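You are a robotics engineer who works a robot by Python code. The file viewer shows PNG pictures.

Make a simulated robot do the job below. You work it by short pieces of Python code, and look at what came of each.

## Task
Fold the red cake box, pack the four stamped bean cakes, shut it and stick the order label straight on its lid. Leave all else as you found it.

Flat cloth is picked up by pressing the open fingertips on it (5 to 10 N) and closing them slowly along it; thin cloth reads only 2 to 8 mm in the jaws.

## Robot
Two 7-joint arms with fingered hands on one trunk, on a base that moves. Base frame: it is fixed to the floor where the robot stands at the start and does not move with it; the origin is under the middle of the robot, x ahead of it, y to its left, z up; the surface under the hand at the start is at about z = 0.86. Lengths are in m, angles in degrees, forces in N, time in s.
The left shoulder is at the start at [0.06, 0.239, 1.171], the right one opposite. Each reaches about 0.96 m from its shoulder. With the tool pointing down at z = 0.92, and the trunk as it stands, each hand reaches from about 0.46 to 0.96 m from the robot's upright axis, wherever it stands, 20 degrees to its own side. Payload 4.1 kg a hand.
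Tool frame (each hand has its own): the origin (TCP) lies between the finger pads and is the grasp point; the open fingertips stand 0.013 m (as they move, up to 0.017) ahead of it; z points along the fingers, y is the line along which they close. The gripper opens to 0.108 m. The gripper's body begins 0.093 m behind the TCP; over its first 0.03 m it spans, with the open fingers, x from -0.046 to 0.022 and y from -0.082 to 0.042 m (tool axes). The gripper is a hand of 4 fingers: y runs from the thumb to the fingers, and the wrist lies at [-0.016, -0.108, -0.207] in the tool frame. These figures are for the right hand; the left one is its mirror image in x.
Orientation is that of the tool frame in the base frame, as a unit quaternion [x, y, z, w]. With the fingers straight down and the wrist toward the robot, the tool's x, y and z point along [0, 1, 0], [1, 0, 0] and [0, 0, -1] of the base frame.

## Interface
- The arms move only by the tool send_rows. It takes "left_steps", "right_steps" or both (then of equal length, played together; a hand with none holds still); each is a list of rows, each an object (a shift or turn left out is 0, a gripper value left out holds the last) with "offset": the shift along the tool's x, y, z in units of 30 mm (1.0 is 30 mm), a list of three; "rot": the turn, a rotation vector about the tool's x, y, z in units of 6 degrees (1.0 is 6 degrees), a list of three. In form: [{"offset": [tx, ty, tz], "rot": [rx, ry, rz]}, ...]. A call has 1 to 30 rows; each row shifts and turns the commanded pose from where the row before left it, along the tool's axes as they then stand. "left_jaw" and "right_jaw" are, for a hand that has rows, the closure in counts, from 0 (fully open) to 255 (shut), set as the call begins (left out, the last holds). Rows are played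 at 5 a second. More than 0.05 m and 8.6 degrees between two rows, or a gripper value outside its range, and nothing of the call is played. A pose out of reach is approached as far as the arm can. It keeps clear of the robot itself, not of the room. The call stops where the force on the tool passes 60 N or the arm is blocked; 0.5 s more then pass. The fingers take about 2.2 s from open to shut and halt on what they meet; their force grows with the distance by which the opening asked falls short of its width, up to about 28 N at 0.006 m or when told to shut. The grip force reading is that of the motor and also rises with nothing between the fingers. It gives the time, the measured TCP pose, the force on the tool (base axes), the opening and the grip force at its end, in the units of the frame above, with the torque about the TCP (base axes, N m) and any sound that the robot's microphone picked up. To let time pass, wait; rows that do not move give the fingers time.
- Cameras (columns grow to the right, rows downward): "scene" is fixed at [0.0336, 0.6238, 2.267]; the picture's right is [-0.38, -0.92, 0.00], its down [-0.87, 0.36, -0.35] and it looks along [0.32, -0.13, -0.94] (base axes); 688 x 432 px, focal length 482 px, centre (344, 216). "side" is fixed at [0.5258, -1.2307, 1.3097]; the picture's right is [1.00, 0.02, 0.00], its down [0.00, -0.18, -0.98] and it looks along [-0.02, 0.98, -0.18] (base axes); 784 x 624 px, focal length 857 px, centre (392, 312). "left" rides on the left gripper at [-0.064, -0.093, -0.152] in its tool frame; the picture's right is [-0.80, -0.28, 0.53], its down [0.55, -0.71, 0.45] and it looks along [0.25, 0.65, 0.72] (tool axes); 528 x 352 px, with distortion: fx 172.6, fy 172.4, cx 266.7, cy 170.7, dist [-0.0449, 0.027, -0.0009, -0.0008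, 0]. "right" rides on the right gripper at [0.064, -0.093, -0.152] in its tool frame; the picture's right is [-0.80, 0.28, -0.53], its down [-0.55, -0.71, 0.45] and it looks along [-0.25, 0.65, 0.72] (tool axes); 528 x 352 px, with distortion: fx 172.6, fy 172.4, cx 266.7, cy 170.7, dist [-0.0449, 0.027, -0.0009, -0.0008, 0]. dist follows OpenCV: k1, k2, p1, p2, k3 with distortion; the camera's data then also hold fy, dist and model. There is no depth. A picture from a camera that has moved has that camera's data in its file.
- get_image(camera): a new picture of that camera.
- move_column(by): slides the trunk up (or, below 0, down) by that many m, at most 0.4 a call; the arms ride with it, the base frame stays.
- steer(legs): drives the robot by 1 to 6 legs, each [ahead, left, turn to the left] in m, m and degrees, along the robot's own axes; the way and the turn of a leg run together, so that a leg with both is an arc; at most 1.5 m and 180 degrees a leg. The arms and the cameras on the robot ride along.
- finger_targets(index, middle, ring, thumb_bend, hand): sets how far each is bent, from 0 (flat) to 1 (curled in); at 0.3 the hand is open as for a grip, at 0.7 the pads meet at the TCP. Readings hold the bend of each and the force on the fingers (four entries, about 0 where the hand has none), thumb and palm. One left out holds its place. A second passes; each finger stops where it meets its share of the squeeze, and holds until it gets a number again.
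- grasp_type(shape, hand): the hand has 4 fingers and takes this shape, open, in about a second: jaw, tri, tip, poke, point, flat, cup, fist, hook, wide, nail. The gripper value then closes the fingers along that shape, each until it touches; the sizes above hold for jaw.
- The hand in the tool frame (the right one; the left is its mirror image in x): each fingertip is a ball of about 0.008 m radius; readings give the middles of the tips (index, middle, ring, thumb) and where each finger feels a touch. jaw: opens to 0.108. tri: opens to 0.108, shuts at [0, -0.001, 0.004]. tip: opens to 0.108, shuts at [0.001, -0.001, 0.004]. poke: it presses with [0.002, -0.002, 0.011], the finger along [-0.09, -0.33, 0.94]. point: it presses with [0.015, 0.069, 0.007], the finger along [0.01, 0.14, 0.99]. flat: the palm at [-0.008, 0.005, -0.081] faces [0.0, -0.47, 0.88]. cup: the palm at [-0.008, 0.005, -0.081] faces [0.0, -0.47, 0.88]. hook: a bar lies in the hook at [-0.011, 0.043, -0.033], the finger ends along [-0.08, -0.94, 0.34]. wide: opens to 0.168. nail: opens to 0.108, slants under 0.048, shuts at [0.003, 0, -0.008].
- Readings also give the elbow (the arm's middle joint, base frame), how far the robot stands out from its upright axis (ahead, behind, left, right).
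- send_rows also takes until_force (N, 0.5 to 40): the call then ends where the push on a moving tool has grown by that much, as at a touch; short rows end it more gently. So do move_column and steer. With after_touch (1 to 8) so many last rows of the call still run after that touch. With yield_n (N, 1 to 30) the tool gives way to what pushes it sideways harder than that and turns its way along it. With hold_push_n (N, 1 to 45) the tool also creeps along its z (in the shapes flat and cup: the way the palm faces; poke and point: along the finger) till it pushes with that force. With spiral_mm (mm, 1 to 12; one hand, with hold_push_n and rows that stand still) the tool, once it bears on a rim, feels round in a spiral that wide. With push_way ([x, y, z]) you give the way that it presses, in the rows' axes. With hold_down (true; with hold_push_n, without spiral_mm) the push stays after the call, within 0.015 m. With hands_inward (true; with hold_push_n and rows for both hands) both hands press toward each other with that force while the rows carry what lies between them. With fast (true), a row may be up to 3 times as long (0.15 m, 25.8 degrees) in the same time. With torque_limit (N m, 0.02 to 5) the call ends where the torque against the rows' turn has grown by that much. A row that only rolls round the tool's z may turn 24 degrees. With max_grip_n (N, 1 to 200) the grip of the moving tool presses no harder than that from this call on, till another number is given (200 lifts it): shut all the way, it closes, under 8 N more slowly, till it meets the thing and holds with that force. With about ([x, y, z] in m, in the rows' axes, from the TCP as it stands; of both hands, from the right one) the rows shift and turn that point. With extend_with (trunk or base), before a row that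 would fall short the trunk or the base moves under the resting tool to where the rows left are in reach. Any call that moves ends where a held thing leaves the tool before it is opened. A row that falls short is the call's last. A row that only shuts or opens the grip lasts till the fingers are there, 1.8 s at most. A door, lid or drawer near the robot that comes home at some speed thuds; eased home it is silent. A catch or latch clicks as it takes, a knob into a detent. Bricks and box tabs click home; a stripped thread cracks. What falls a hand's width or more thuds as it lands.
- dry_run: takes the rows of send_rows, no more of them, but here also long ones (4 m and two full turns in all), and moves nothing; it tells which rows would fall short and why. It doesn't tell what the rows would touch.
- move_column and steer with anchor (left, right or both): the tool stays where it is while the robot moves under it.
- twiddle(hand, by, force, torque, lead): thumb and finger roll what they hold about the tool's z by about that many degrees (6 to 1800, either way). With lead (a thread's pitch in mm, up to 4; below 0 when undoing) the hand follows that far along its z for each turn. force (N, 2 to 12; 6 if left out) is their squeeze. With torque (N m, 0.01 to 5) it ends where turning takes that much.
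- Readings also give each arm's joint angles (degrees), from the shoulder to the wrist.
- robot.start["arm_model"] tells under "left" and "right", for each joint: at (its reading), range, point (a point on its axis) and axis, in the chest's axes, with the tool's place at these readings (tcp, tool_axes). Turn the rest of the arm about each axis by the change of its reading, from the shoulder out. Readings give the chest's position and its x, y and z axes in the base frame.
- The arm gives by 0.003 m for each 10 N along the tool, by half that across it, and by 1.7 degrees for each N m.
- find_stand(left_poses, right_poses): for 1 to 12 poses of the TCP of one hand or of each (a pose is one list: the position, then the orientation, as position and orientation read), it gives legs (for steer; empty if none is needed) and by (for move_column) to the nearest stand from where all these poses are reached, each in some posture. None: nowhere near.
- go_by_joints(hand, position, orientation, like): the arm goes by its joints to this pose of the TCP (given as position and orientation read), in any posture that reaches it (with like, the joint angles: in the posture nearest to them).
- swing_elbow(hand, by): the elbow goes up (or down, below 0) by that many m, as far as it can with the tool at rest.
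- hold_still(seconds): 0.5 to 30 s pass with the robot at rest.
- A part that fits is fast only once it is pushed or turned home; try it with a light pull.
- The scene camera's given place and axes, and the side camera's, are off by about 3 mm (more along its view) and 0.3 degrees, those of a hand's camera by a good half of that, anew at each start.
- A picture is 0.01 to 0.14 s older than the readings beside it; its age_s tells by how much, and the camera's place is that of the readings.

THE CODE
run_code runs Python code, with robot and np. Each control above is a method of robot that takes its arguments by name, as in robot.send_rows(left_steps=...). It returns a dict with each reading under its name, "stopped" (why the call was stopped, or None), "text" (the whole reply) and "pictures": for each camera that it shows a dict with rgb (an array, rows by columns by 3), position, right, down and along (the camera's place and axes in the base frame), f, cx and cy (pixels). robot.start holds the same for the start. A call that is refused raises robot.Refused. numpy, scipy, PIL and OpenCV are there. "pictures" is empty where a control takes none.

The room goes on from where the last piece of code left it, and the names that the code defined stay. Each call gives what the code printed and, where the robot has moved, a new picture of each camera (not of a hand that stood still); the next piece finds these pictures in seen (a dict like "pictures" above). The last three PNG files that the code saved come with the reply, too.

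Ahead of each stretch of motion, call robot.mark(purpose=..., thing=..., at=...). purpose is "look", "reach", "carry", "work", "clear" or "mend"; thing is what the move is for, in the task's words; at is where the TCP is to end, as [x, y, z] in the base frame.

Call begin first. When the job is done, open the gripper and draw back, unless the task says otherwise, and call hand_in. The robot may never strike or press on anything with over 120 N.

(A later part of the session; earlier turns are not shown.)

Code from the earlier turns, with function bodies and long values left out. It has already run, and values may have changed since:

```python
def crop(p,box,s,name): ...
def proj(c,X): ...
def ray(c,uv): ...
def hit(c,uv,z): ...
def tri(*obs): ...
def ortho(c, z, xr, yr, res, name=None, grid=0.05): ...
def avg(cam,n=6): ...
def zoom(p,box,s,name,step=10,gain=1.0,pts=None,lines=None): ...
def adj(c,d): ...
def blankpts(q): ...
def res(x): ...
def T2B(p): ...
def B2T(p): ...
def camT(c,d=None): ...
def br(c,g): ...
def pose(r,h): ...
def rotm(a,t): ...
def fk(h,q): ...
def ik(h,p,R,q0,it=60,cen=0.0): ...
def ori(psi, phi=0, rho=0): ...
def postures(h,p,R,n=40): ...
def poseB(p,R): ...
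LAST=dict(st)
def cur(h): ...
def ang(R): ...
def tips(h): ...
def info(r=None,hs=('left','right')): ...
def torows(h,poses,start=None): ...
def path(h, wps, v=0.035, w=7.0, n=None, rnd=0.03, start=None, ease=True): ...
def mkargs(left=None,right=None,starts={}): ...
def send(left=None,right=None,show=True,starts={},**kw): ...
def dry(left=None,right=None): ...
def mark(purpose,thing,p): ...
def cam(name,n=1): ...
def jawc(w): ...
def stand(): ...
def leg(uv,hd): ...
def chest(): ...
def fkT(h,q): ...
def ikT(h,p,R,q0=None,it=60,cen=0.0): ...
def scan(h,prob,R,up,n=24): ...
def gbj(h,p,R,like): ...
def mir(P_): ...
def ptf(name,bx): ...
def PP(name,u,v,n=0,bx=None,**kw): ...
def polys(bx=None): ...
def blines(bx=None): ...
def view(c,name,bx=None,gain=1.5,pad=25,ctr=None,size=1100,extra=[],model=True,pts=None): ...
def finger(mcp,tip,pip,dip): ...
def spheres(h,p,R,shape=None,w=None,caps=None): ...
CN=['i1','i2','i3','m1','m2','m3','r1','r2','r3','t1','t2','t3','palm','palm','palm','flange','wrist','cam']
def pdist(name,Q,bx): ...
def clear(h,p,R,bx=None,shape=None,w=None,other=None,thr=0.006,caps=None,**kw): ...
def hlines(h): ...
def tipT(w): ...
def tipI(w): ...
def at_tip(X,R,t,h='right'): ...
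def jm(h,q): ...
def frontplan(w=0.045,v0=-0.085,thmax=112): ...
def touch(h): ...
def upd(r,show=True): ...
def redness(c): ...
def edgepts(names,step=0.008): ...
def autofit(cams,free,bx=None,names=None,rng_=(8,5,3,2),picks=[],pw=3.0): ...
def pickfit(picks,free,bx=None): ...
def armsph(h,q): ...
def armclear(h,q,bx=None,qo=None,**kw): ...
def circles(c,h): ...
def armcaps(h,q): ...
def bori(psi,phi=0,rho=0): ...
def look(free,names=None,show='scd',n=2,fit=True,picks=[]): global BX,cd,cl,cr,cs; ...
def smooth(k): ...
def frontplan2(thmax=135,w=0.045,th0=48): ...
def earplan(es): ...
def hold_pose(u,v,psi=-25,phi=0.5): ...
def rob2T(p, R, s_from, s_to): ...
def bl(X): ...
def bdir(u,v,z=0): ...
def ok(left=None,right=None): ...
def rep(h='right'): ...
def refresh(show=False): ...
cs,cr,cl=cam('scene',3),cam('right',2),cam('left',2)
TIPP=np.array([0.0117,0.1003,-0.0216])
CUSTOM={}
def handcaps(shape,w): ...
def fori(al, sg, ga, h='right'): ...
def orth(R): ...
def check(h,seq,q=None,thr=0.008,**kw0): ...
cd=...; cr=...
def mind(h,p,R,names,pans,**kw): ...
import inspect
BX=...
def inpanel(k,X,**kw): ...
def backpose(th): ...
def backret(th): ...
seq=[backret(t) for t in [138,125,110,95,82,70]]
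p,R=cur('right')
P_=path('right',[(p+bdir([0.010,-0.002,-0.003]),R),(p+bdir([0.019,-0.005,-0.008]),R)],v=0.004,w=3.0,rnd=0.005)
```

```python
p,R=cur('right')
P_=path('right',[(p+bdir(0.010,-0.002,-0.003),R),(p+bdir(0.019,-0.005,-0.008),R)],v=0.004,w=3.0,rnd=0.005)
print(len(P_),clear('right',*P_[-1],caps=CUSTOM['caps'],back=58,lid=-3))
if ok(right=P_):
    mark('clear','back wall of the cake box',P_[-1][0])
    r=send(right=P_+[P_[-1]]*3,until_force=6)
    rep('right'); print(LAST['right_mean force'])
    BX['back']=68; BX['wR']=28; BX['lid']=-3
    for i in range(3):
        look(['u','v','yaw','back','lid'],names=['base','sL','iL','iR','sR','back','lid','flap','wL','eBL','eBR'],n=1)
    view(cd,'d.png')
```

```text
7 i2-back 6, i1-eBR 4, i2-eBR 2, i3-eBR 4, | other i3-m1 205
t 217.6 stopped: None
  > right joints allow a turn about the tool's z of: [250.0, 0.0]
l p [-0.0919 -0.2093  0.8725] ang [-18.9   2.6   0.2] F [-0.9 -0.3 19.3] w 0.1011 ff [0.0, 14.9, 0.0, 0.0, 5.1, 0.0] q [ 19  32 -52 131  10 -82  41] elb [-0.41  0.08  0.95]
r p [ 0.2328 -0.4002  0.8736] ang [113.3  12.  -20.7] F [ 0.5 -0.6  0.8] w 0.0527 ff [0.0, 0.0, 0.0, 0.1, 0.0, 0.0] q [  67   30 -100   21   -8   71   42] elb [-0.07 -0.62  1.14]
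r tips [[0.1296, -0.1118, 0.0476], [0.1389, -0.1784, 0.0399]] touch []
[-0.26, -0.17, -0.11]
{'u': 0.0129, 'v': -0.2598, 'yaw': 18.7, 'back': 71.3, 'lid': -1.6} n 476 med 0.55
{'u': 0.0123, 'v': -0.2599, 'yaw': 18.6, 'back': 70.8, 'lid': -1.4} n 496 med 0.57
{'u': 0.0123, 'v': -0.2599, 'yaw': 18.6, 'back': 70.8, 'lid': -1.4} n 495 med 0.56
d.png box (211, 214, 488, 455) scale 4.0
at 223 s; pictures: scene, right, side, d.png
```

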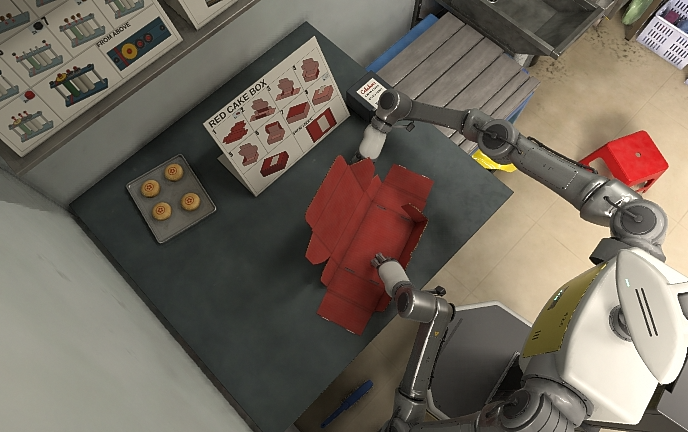

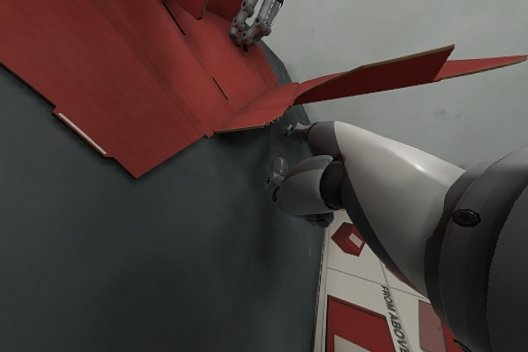

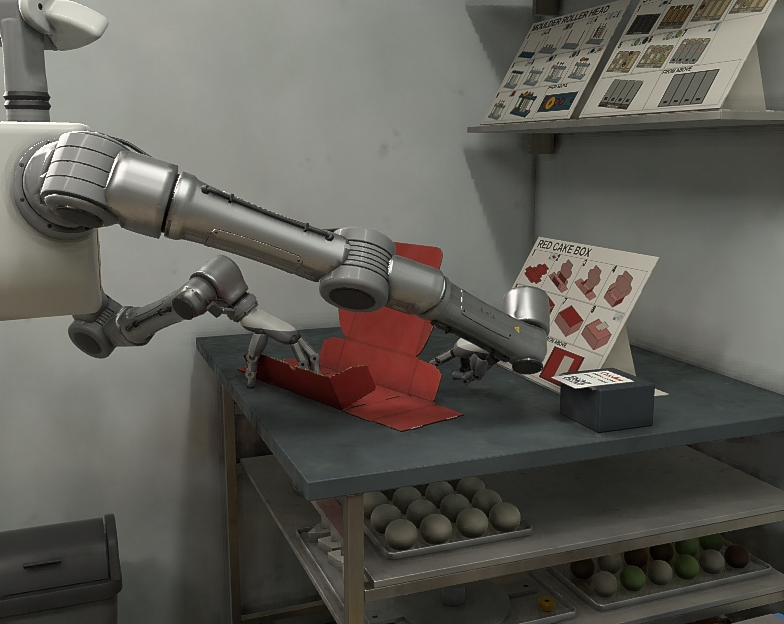

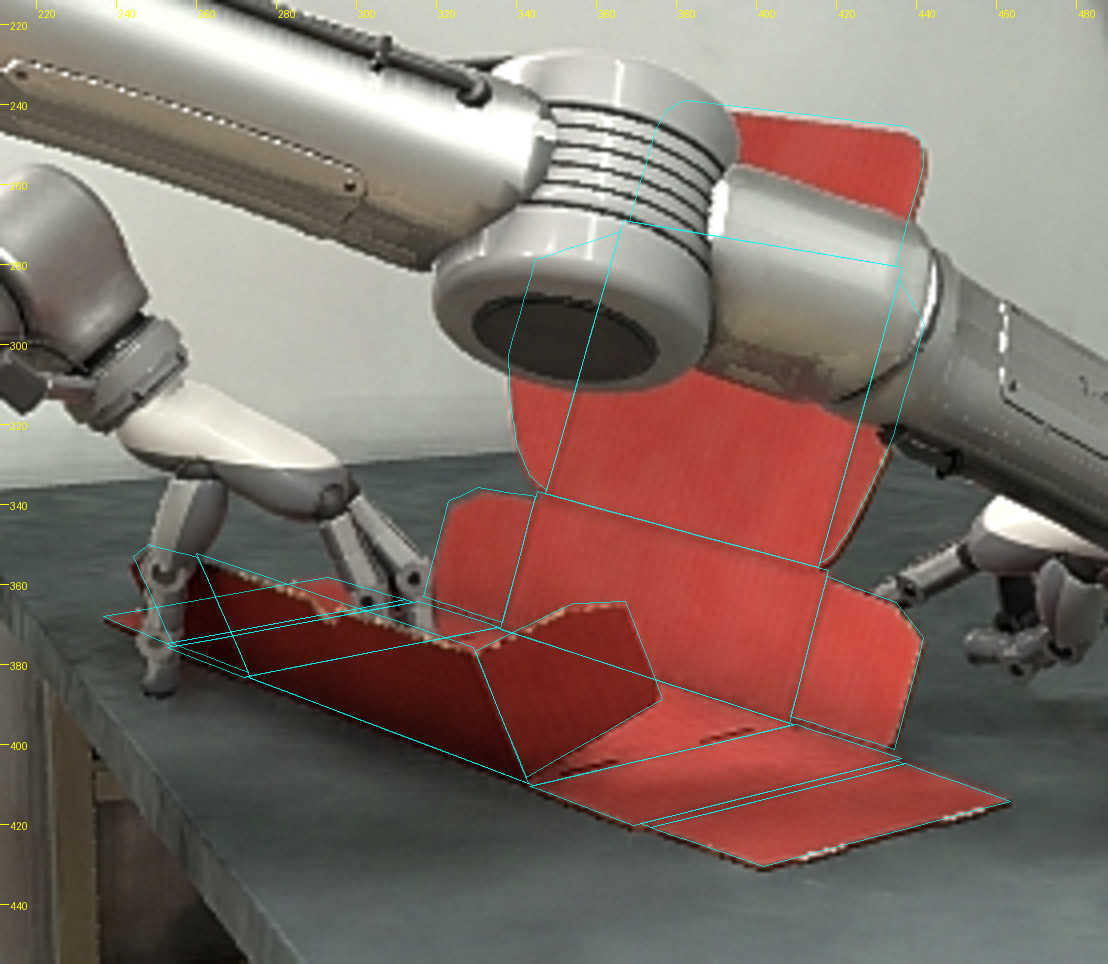

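```python
BX['back']=71; BX['lid']=-1.5
def earB(e,n=-0.0105):
    al=np.interp(e,[0,60,138],[92,90,80]); sg=np.interp(e,[0,138],[30,34]); ga=np.interp(e,[0,138],[22,15])
    d=np.interp(e,[0,138],[0.048,0.048]); fu=np.interp(e,[0,138],[0.120,0.116])
    kw=dict(eBR=e)
    return (e,at_tip(PP('eBR',fu,-0.1155-d,n,**kw),orth(fori(al,sg,ga)),TIPP),kw)
seq=[earB(0,-0.022)]+[earB(e) for e in [5,25,45,65,85,105,122,138]]
check('right',seq,caps=CUSTOM['caps'],thr=0.012)
P_=path('right',[s[1] for s in seq],v=0.012,w=3.0,rnd=0.008)
print(len(P_),ok(right=P_))
for pr in P_[:8]: print(clear('right',*pr,caps=CUSTOM['caps'],thr=0.01))
```

```text
0 i2-eBR 8, i3-eBR 10, | other i3-m2 237 || j3:0 ERR 0.027 [  73   28 -147   21   34   80   28] arm: table 97 box 161(iR) other 324 wall 869
5 i1-eBR 8, i2-eBR -1, i3-eBR 0, | other i3-m1 229 || j3:0 ERR 0.013 [  72   29 -147   21   34   81   29] arm: table 98 box 167(iR) other 326 wall 869
25 i2-eBR 4, i3-eBR 1, | other i3-m1 221 || j3:3  [  75   32 -144   29   31   78   28] arm: table 101 box 172(iR) other 340 wall 868
45 i2-eBR 9, i3-eBR 1, | other i3-m1 208 || j3:6  [  80   37 -141   45   27   68   27] arm: table 110 box 172(iR) other 353 wall 868
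65 i2-eBR 12, i3-eBR 1, | other i3-m1 193 || j3:7  [  83   41 -140   55   25   61   27] arm: table 116 box 167(iR) other 353 wall 867
85 i3-eBR 1, | other i3-m1 176 || j3:8  [  86   44 -139   65   25   54   28] arm: table 121 box 157(wR) other 353 wall 867
105 i3-eBR 1, | other i3-m1 160 || j3:9  [  87   45 -138   71   26   47   29] arm: table 123 box 143(wR) other 353 wall 867
122 i3-eBR 1, palm-wR 11, | other i3-m1 148 || j3:10  [  88   45 -137   75   27   43   30] arm: table 124 box 131(wR) other 353 wall 861
138 i3-eBR 1, palm-wR 1, r1-wR 6, | other i3-m1 140 || j3:11  [  88   45 -136   77   28   39   32] arm: table 123 box 120(wR) other 345 wall 849
DRY right hand would fall short: row 2, 3, 4 (row 2: the arm is stretched; short by 0.009 m and 2.0 degrees; another posture of the arm reaches the last pose; with extend_with the robot looks for a place from which the rows are in reach)
right fingertips at the last pose, as now bent (base frame): [[0.489, 0.341, 0.912], [0.578, 0.264, 0.931], [0.592, 0.269, 0.94], [0.533, 0.29, 0.909]]
17 False
| other i3-m1 210
| other i3-m1 217
| other i3-m1 223
i2-eBR 9, | other i3-m2 231
i1-eBR 10, i2-eBR 4, i3-eBR 7, | other i3-m2 234
i1-eBR 7, i2-eBR -5, i3-eBR -3, | other i3-m1 230
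i1-eBR 8, i2-eBR -6, i3-eBR -7, | other i3-m1 225
i2-eBR 4, i3-eBR 2, | other i3-m1 220
at 225 s; pictures: scene, side
```

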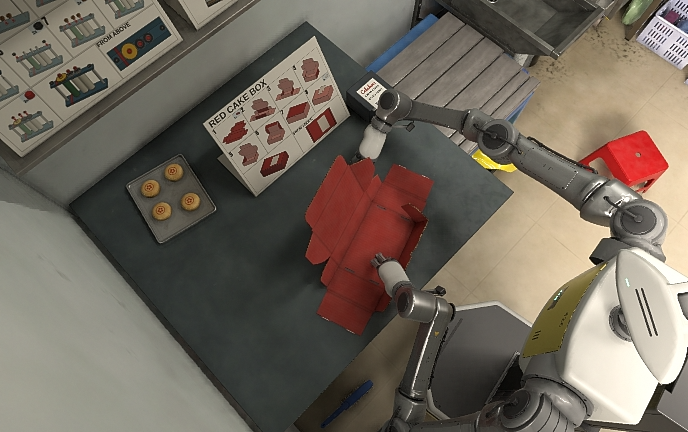

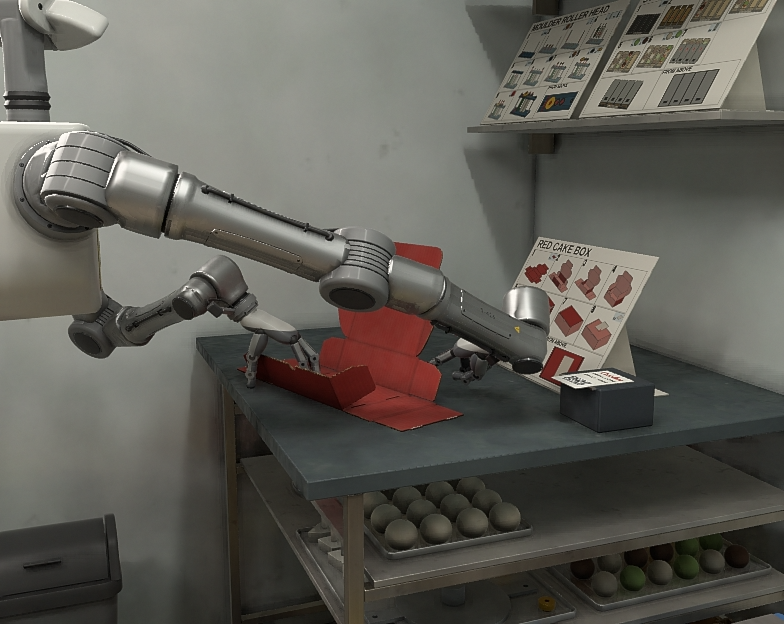

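```python
def earB(e,n=-0.0105):
    al=np.interp(e,[0,60,138],[76,80,78]); sg=np.interp(e,[0,138],[27,30]); ga=np.interp(e,[0,138],[26,15])
    d=0.048; fu=np.interp(e,[0,138],[0.120,0.115])
    kw=dict(eBR=e)
    return (e,at_tip(PP('eBR',fu,-0.1155-d,n,**kw),orth(fori(al,sg,ga)),TIPP),kw)
seq=[earB(0,-0.024)]+[earB(e) for e in [5,25,45,65,85,105,122,136]]
check('right',seq,caps=CUSTOM['caps'],thr=0.012)
P_=path('right',[s[1] for s in seq],v=0.012,w=3.0,rnd=0.008)
print(len(P_))
if ok(right=P_):
    mark('work','back right ear of the cake box',P_[-1][0])
    r=send(right=P_,until_force=3.5)
    rep('right')
    BX['eBR']=135
    look(['u','v','yaw','back','lid'],names=['base','sL','iL','iR','sR','back','lid','flap','wL','eBL'],n=1)
    view(cd,'d.png'); view(cs,'s.png'); view(cl,'l.png')
```

```text
0 i1-eBR 6, i2-eBR 3, i3-eBR 9, t2-table 12, | other i3-m2 238 || j4:32  [ 62  39 -94  34  -9  63  40] arm: table 67 box 153(iR) other 355 wall 870
5 i1-eBR 6, i2-eBR -6, i3-eBR -3, | other i3-m1 229 || j4:41  [ 62  44 -93  43 -11  59  41] arm: table 72 box 158(iR) other 355 wall 870
25 i1-eBR 11, i2-eBR 1, i3-eBR 1, | other i3-m1 221 || j4:46  [ 62  47 -93  48 -13  57  43] arm: table 78 box 162(iR) other 355 wall 870
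45 i2-eBR 7, i3-eBR 1, | other i3-m1 208 || j4:51  [ 62  49 -94  53 -14  56  45] arm: table 84 box 162(iR) other 355 wall 870
65 i2-eBR 11, i3-eBR 1, | other i3-m1 193 || j3:53  [ 63  51 -94  58 -15  53  48] arm: table 89 box 157(iR) other 355 wall 870
85 i3-eBR 1, | other i3-m1 176 || j3:52  [ 63  52 -95  63 -16  49  52] arm: table 92 box 148(iR) other 355 wall 870
105 i3-eBR 1, | other i3-m1 159 || j3:52  [ 64  52 -95  66 -17  46  55] arm: table 93 box 137(iR) other 355 wall 870
122 i3-eBR 1, | other i3-m1 147 || j3:51  [ 65  52 -96  68 -17  44  57] arm: table 92 box 128(iR) other 355 wall 869
136 i3-eBR 1, palm-wR 11, | other i3-m1 140 || j3:50  [ 65  51 -97  67 -17  43  59] arm: table 91 box 120(iR) other 346 wall 862
17
t 235.7 stopped: None
  > right joints allow a turn about the tool's z of: [210.0, -250.0]
l p [-0.0916 -0.2092  0.8726] ang [-18.7   2.5   0.5] F [-1.5  0.6 19.1] w 0.1013 ff [0.0, 16.6, 0.1, 0.1, 3.1, 0.0] q [ 19  32 -52 131  10 -82  41] elb [-0.41  0.08  0.95]
r p [ 0.1309 -0.4122  0.8715] ang [104.5  12.8 -13.2] F [-0.1 -1.1  1.2] w 0.0534 ff [0.8, 0.0, 0.0, 0.0, 0.1, 0.0] q [ 66  51 -98  69 -16  42  58] elb [-0.1  -0.75  1.2 ]
r tips [[0.0512, -0.0875, 0.0528], [0.0469, -0.1544, 0.0409]] touch [[0.0556, -0.0781, 0.0542], None, None, None]
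{'u': 0.0116, 'v': -0.2609, 'yaw': 18.1, 'back': 53.1, 'lid': 25.3} n 345 med 0.74
d.png box (212, 215, 487, 456) scale 4.0
s.png box (279, 130, 460, 360) scale 5.0
l.png box (0, 0, 399, 352) scale 3.0
at 237 s; pictures: scene, right, side, d.png, s.png, l.png
```

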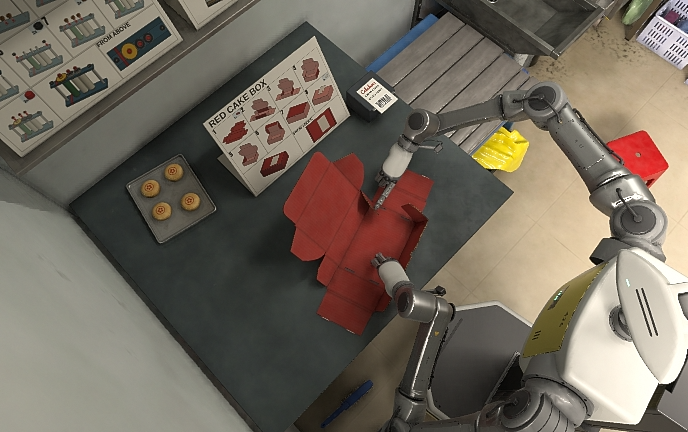

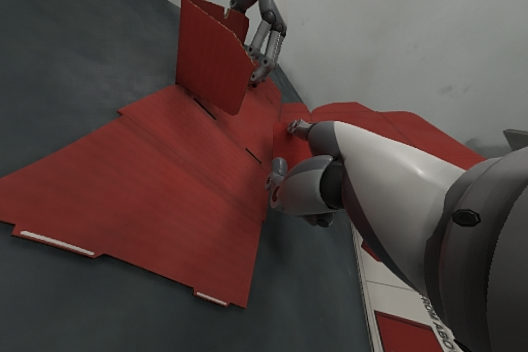

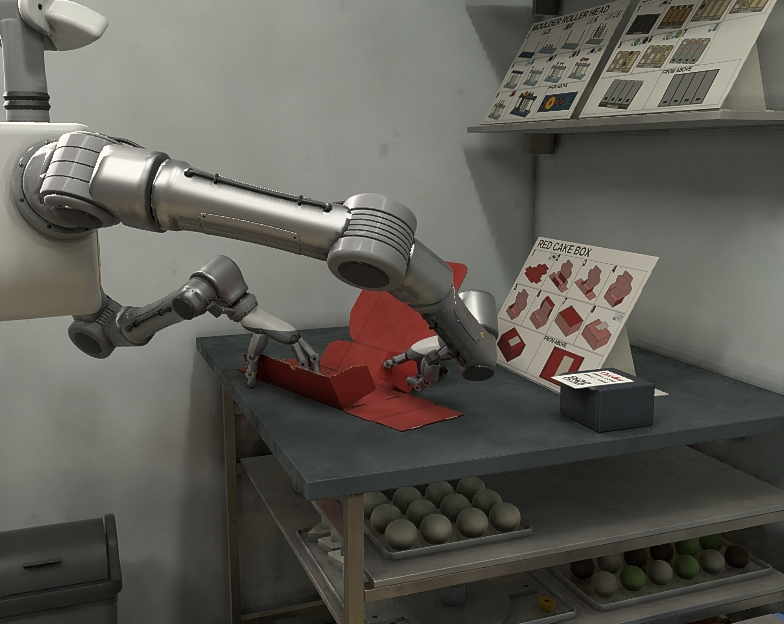

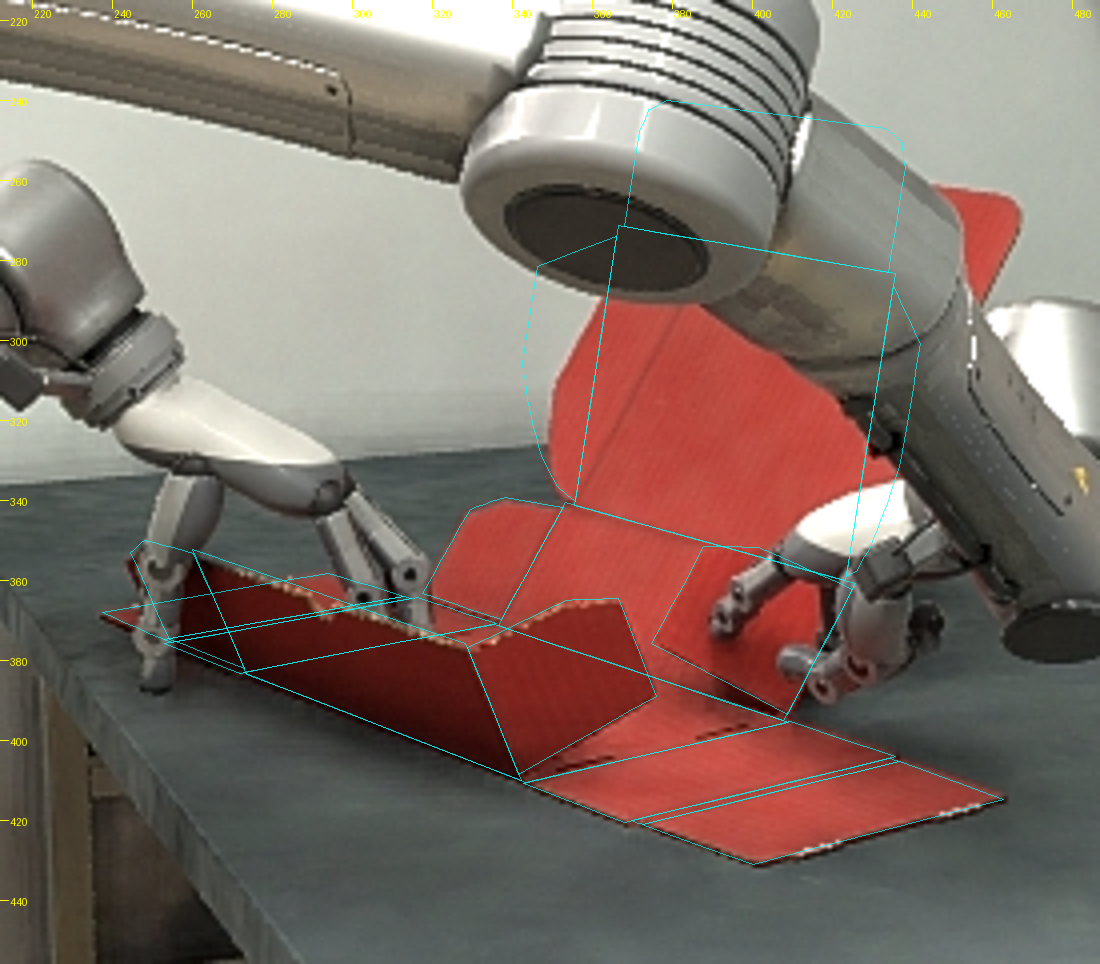

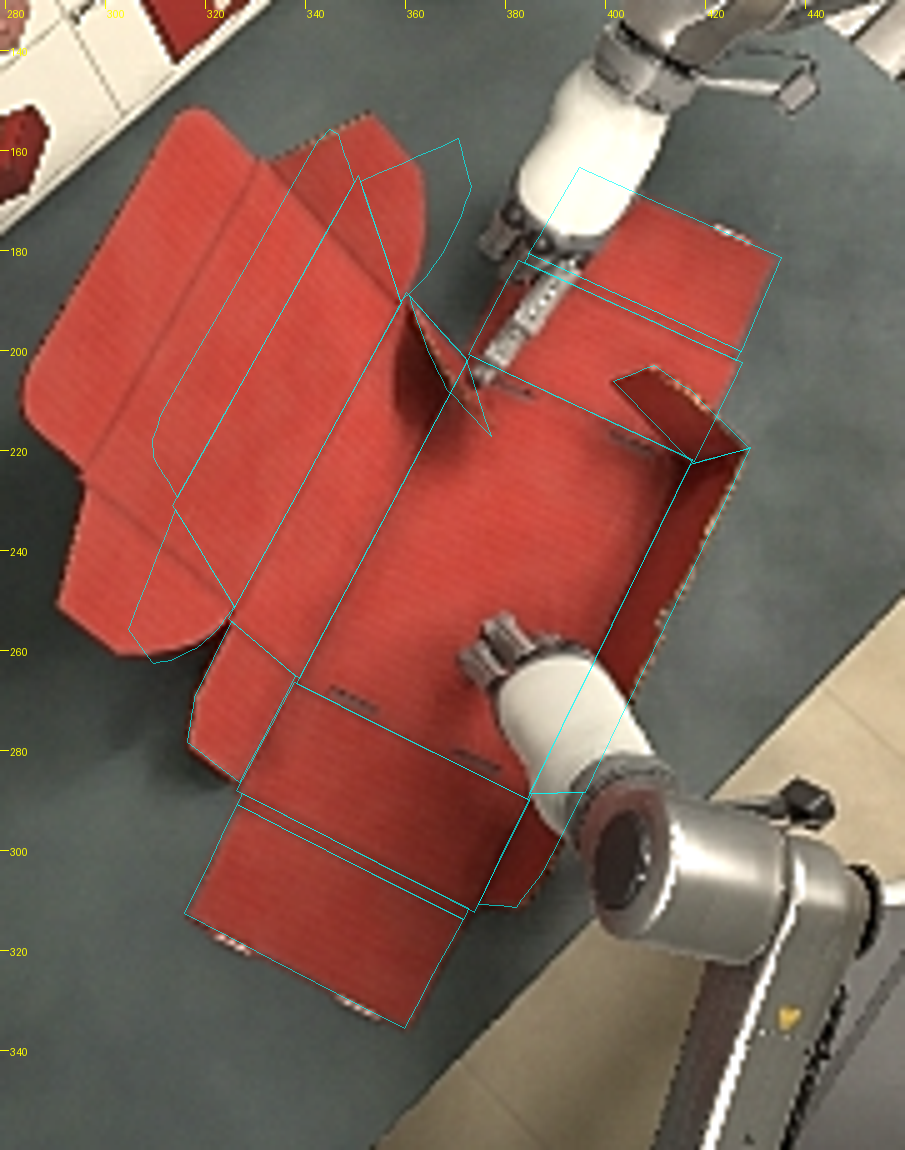

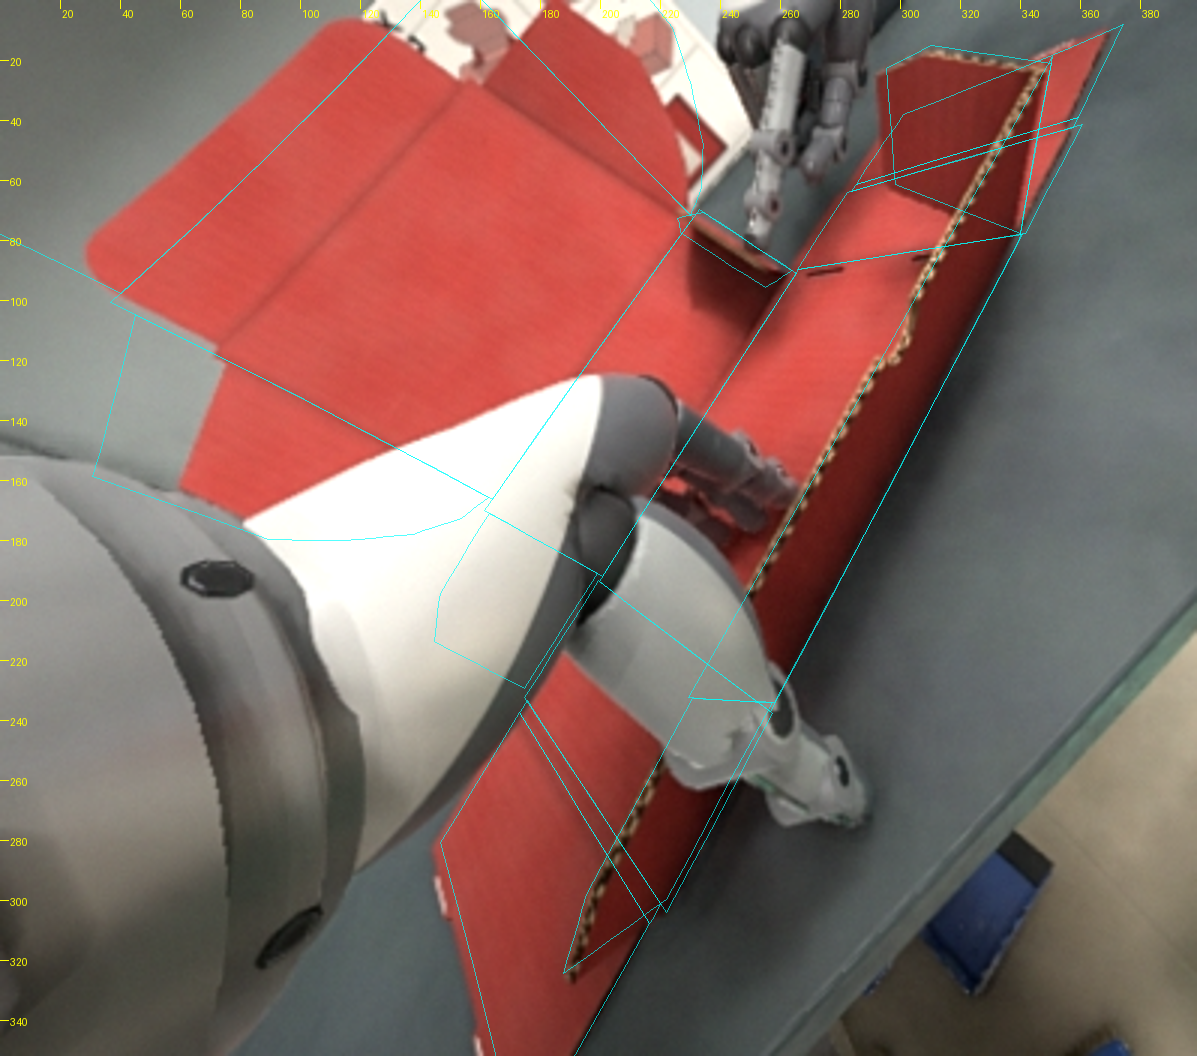

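```python
BX['back']=52; BX['lid']=-2; BX['eBR']=125
p,R=cur('right')
P_=path('right',[(p+bdir(0.0,-0.04,0.002),R),(p+bdir(0.008,-0.09,0.0),R)],v=0.014,w=3.0,rnd=0.01)
print(len(P_),clear('right',*P_[-1],caps=CUSTOM['caps'],eBR=68,thr=0.015))
if ok(right=P_):
    mark('clear','back right ear of the cake box',P_[-1][0])
    r=send(right=P_,until_force=3.5)
    rep('right')
    BX['eBR']=70; BX['back']=54
    look(['u','v','yaw','back','lid'],names=['base','sL','iL','iR','sR','back','lid','flap','wL','eBL'],n=1)
    view(cd,'d.png'); view(cs,'s.png'); view(cr,'r.png')
```

```text
8 | other i3-m1 225
t 243.0 stopped: None
  > right joints allow a turn about the tool's z of: [230.0, -250.0]
l p [-0.0909 -0.2089  0.8725] ang [-18.7   2.5   0.5] F [-1.7 -0.5 20.2] w 0.1006 ff [0.0, 16.3, 0.0, 0.1, 3.3, 0.0] q [ 19  32 -52 131  10 -82  41] elb [-0.41  0.08  0.95]
r p [ 0.1675 -0.4971  0.8725] ang [104.5  12.7 -13.4] F [-0.3 -0.3 -0.1] w 0.0531 ff [0.0, 0.1, 0.0, 0.0, 0.0, 0.0] q [ 64  53 -97  56 -13  55  52] elb [-0.11 -0.76  1.19]
r tips [[0.0589, -0.1787, 0.0516], [0.0575, -0.2454, 0.0418]] touch []
{'u': 0.0129, 'v': -0.2582, 'yaw': 18.8, 'back': 56.0, 'lid': -4.0} n 531 med 0.61
d.png box (211, 230, 493, 455) scale 4.0
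s.png box (256, 125, 458, 361) scale 4.5
r.png box (110, 0, 463, 232) scale 3.0
at 244 s; pictures: scene, right, side, d.png, s.png, r.png
```

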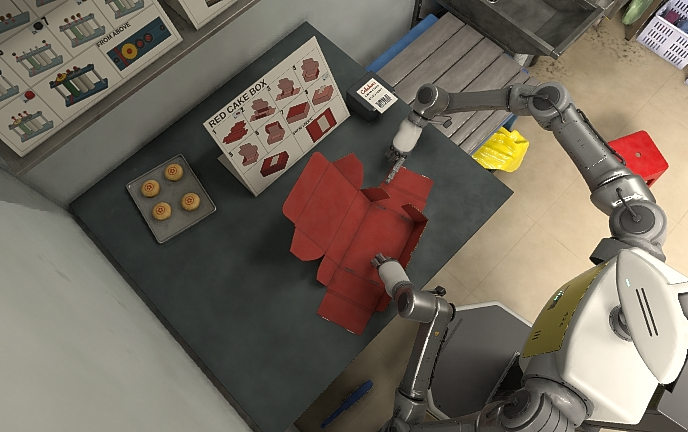

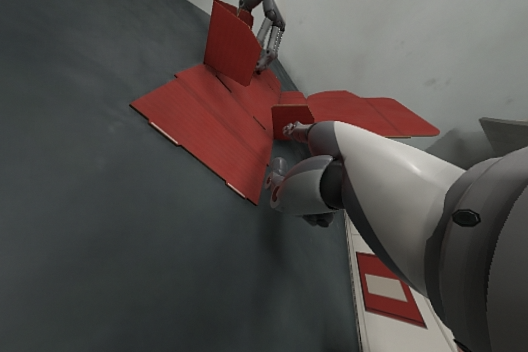

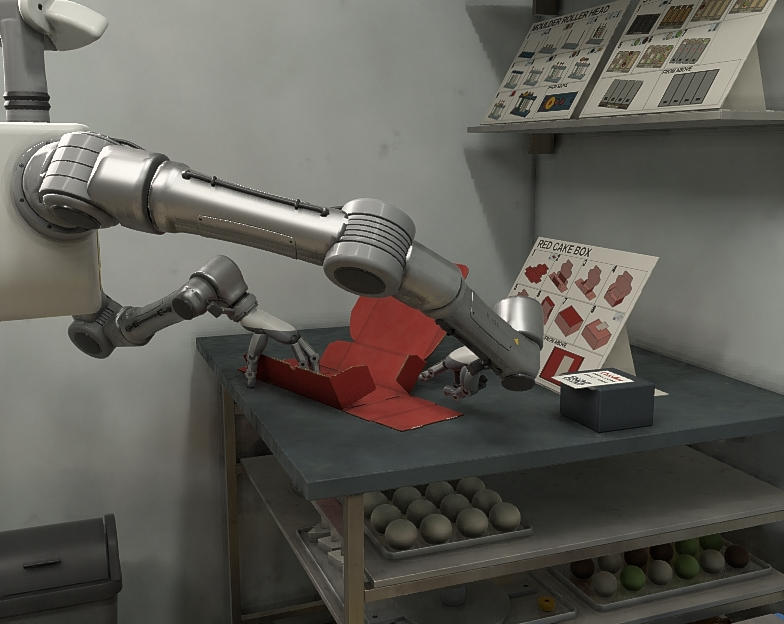

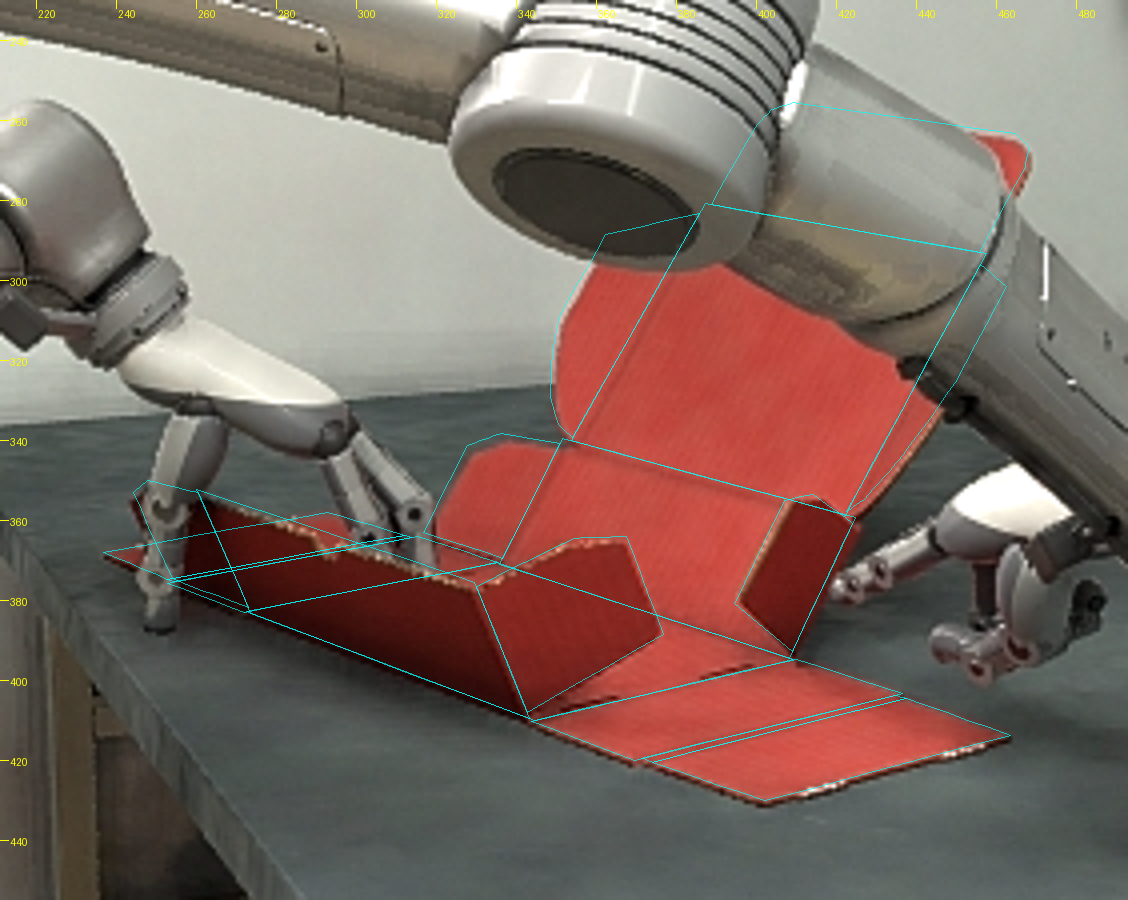

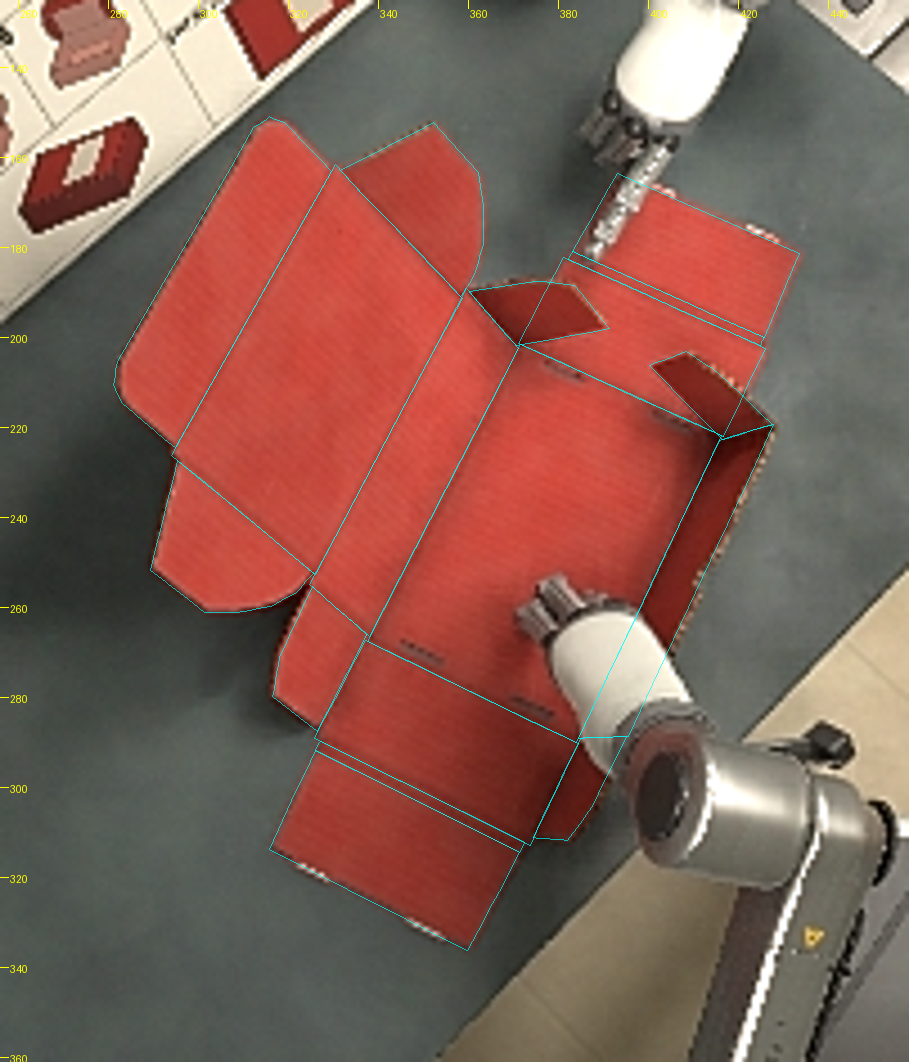

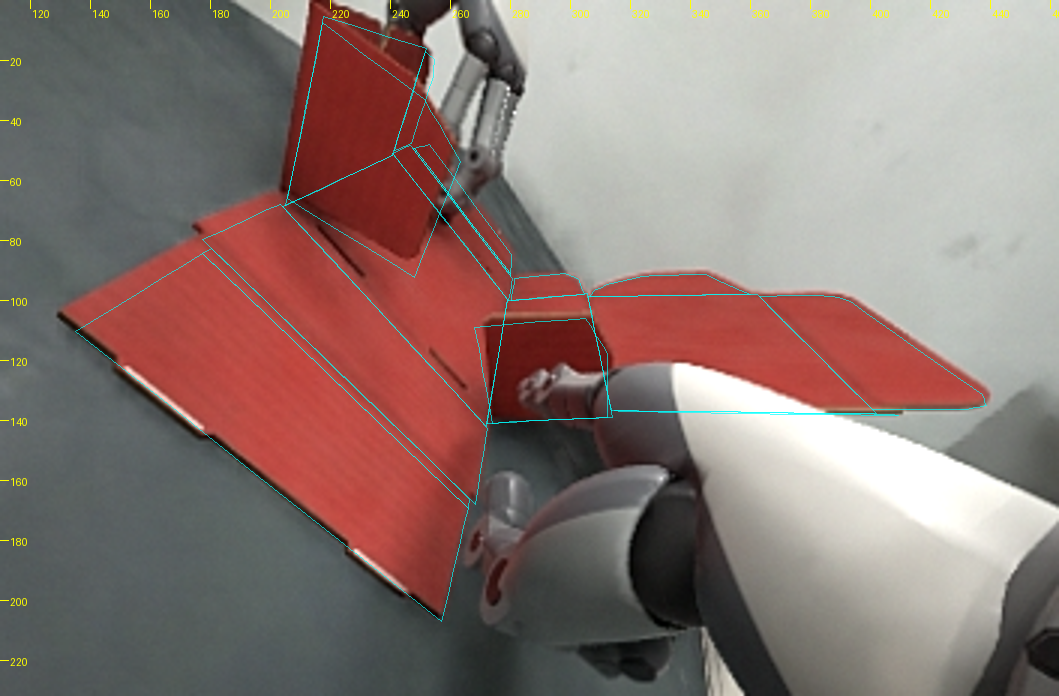

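```python
BX['back']=54; BX['lid']=-2; BX['eBR']=68
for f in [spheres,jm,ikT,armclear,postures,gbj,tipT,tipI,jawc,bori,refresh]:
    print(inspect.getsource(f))
print(CN); print(CUSTOM)
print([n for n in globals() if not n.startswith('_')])
```

```text
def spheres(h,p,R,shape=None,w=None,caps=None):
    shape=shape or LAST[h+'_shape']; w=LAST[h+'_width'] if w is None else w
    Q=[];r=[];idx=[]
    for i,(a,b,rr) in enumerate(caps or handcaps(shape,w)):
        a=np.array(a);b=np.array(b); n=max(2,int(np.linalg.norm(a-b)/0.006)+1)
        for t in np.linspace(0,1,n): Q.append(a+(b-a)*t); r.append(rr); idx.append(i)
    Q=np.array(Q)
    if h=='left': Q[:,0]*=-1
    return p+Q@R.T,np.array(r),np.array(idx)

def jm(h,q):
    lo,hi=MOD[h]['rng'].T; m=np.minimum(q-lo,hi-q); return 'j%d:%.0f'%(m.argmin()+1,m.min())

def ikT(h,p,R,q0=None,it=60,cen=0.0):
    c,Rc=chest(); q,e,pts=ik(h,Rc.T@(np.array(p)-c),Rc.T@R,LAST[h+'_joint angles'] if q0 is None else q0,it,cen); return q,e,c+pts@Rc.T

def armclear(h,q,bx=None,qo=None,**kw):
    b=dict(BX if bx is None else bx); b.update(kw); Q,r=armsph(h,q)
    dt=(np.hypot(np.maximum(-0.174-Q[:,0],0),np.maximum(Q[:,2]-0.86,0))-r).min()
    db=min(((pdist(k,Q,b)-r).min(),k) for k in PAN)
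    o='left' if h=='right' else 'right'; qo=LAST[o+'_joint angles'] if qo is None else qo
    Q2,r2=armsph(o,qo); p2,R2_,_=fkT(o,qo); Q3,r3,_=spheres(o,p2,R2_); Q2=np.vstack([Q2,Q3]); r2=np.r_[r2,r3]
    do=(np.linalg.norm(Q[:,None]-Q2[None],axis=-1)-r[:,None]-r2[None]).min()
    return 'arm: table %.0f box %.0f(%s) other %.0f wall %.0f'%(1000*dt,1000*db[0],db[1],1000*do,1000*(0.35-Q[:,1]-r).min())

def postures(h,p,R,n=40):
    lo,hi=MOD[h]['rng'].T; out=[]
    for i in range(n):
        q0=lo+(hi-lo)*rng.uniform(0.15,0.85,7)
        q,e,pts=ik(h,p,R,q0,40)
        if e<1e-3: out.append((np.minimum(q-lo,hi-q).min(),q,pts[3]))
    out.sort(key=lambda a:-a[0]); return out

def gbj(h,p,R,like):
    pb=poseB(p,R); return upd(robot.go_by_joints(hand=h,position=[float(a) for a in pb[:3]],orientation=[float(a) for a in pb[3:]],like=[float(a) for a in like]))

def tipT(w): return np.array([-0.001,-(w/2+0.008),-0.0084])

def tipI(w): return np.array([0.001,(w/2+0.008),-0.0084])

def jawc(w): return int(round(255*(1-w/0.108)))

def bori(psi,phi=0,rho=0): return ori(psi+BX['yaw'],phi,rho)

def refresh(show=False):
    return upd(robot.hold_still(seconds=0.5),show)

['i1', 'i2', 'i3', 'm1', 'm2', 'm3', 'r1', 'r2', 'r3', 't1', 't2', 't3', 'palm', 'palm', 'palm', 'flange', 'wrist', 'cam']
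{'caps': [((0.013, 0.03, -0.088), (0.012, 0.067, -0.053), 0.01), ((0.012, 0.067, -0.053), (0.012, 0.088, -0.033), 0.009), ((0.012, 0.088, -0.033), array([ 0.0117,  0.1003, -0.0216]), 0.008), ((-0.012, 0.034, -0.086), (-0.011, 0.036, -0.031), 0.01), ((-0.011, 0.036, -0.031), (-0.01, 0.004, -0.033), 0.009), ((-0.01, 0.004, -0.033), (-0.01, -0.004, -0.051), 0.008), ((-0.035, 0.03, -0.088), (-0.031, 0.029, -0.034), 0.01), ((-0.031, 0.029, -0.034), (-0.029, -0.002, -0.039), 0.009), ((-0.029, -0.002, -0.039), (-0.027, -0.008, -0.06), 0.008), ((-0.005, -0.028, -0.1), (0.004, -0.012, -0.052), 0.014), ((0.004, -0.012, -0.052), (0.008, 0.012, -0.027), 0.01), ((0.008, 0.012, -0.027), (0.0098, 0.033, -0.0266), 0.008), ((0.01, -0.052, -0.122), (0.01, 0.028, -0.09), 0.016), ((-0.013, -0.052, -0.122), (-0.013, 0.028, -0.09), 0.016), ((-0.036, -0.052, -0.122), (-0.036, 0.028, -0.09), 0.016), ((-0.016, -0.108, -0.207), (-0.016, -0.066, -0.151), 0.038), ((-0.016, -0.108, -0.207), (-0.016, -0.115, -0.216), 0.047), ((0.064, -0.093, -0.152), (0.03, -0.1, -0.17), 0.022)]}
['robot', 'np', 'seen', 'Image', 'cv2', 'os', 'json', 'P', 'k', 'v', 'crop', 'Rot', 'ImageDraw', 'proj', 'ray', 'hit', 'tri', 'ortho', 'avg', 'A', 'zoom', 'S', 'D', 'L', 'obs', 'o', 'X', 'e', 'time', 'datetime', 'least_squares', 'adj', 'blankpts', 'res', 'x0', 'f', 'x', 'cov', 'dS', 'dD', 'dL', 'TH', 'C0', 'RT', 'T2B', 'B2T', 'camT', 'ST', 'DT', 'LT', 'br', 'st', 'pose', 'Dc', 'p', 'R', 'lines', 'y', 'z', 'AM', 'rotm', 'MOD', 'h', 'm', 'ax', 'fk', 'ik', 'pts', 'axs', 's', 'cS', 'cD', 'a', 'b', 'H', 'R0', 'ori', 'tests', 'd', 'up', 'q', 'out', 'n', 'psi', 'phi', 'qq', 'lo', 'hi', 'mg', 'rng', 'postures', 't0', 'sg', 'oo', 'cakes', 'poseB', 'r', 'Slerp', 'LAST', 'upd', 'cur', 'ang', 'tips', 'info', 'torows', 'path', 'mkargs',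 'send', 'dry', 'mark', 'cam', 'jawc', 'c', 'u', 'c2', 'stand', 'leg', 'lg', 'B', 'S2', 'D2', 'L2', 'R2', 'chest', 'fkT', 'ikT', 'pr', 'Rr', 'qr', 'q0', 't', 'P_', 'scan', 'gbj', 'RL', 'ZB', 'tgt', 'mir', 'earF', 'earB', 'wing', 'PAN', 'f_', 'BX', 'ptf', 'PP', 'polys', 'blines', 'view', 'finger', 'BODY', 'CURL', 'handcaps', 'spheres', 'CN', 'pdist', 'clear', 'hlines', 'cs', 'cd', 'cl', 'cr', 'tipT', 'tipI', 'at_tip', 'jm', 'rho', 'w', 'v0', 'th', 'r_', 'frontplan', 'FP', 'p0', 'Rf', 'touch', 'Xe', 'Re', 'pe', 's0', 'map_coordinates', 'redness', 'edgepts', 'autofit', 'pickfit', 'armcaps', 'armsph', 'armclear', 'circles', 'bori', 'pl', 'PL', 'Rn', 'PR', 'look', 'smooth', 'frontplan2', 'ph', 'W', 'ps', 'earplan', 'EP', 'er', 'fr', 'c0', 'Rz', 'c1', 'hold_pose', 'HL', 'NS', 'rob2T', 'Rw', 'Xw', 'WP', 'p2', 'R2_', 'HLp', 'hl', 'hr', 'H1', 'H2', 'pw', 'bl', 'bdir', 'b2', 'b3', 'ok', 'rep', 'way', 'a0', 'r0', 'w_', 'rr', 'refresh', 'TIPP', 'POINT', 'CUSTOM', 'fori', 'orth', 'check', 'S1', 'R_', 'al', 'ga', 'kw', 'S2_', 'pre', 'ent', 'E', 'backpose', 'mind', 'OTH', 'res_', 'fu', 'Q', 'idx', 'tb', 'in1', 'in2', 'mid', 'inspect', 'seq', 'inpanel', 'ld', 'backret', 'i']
at 244 s; pictures: none, as the robot has not moved
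```

```python
def lidpose(th,ld,n=-0.0105,v=-0.092,fu=0.208):
    A_=th+ld
    al=np.interp(A_,[52,75,100,125],[66,76,82,82]); sg=np.interp(A_,[52,75,100,125],[14,16,20,24]); ga=np.interp(A_,[52,75,100,125],[50,42,32,25])
    kw=dict(back=th,lid=ld,wR=28)
    return ((th,ld),at_tip(PP('lid',fu,v,n,**kw),orth(fori(al,sg,ga)),TIPP),kw)
p,R=cur('right')
kw0=dict(back=54,lid=-2,wR=28)
a1=('a',at_tip(PP('base',0.13,-0.195,0.062),orth(fori(68,20,38)),TIPP),kw0)
seq=[a1,lidpose(54,-2,-0.028,-0.15),lidpose(54,-2,-0.022,-0.095)]+[lidpose(*a) for a in [(56,-2),(68,0),(80,3),(90,10),(93,18),(94,25)]]
check('right',seq,caps=CUSTOM['caps'],thr=0.012)
P_=path('right',[s[1] for s in seq[:4]],v=0.022,w=5.0,rnd=0.02)
print(len(P_),ok(right=P_))
for pr in P_: print(bl(pr[0]+pr[1]@TIPP).round(3),clear('right',*pr,caps=CUSTOM['caps'],thr=0.012))
```

```text
a | other i3-m1 271 || j4:37  [ 59  44 -86  39  -6  57  29] arm: table 65 box 171(iR) other 355 wall 870
(54, -2) | other i3-m1 268 || j4:30  [ 60  36 -81  32  -3  57  17] arm: table 65 box 130(iR) other 346 wall 870
(54, -2) i2-lid 4, i3-lid 5, i1-wR 3, i2-wR 3, i3-wR 5, m1-wR 6, palm-wR 5, r1-wR 12, | other i3-m1 230 || j4:43  [ 59  38 -79  45  -6  45  19] arm: table 68 box 94(iR) other 353 wall 862
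(56, -2) i2-lid -7, i3-lid -6, i1-wR -9, i2-wR -8, i3-wR -6, m1-wR -0, palm-wR 1, r1-wR 7, | other i3-m1 220 || j4:49  [ 59  41 -79  51  -7  44  21] arm: table 78 box 102(iR) other 355 wall 863
(68, 0) i2-lid -6, i3-lid -5, i1-wR -4, i2-wR -6, i3-wR -5, m1-wR 10, palm-wR 3, | other i3-m1 205 || j4:49  [ 62  42 -83  51  -7  50  27] arm: table 98 box 126(iR) other 355 wall 867
(80, 3) i2-lid -4, i3-lid -3, i1-wR 1, i2-wR -4, i3-wR -3, palm-wR 10, | other i3-m1 189 || j4:52  [ 64  45 -86  54  -9  53  33] arm: table 116 box 144(wR) other 355 wall 869
(90, 10) i2-lid -1, i3-lid -0, i1-wR 8, i2-wR -1, i3-wR -0, | other i3-m1 173 || j3:57  [ 67  48 -90  59 -11  55  40] arm: table 131 box 151(wR) other 355 wall 869
(93, 18) i2-lid 0, i3-lid 1, i1-wR 11, i2-wR 0, i3-wR 1, | other i3-m1 165 || j3:56  [ 67  51 -91  64 -12  52  44] arm: table 137 box 156(wR) other 354 wall 869
(94, 25) i2-lid 1, i3-lid 1, i2-wR 1, i3-wR 2, | other i3-m1 160 || j3:55  [ 68  52 -92  67 -13  50  47] arm: table 141 box 161(wR) other 354 wall 869
13 True
[ 0.063 -0.183  0.052] | other i3-m1 230
[ 0.079 -0.186  0.055] | other i3-m1 239
[ 0.094 -0.189  0.057] | other i3-m1 248
[ 0.11  -0.191  0.059] | other i3-m1 258
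[ 0.125 -0.192  0.062] | other i3-m1 267
[ 0.139 -0.186  0.067] | other i3-m1 269
[ 0.151 -0.175  0.074] | other i3-m1 268
[ 0.164 -0.163  0.081] | other i3-m1 267
[ 0.173 -0.15   0.086] | other i3-m1 264
[ 0.176 -0.132  0.089] | other i3-m1 254
[ 0.174 -0.111  0.091] i1-wR 12, | other i3-m1 240
[ 0.168 -0.094  0.095] i2-lid -1, i3-lid -0, i1-wR -2, i2-wR -2, i3-wR -0, m1-wR 3, palm-wR 3, r1-wR 9, | other i3-m1 226
[ 0.16  -0.092  0.102] i2-lid -9, i3-lid -8, i1-wR -10, i2-wR -9, i3-wR -7, m1-wR -2, palm-wR 2, r1-wR 5, | other i3-m1 220
at 246 s; pictures: scene, side
```

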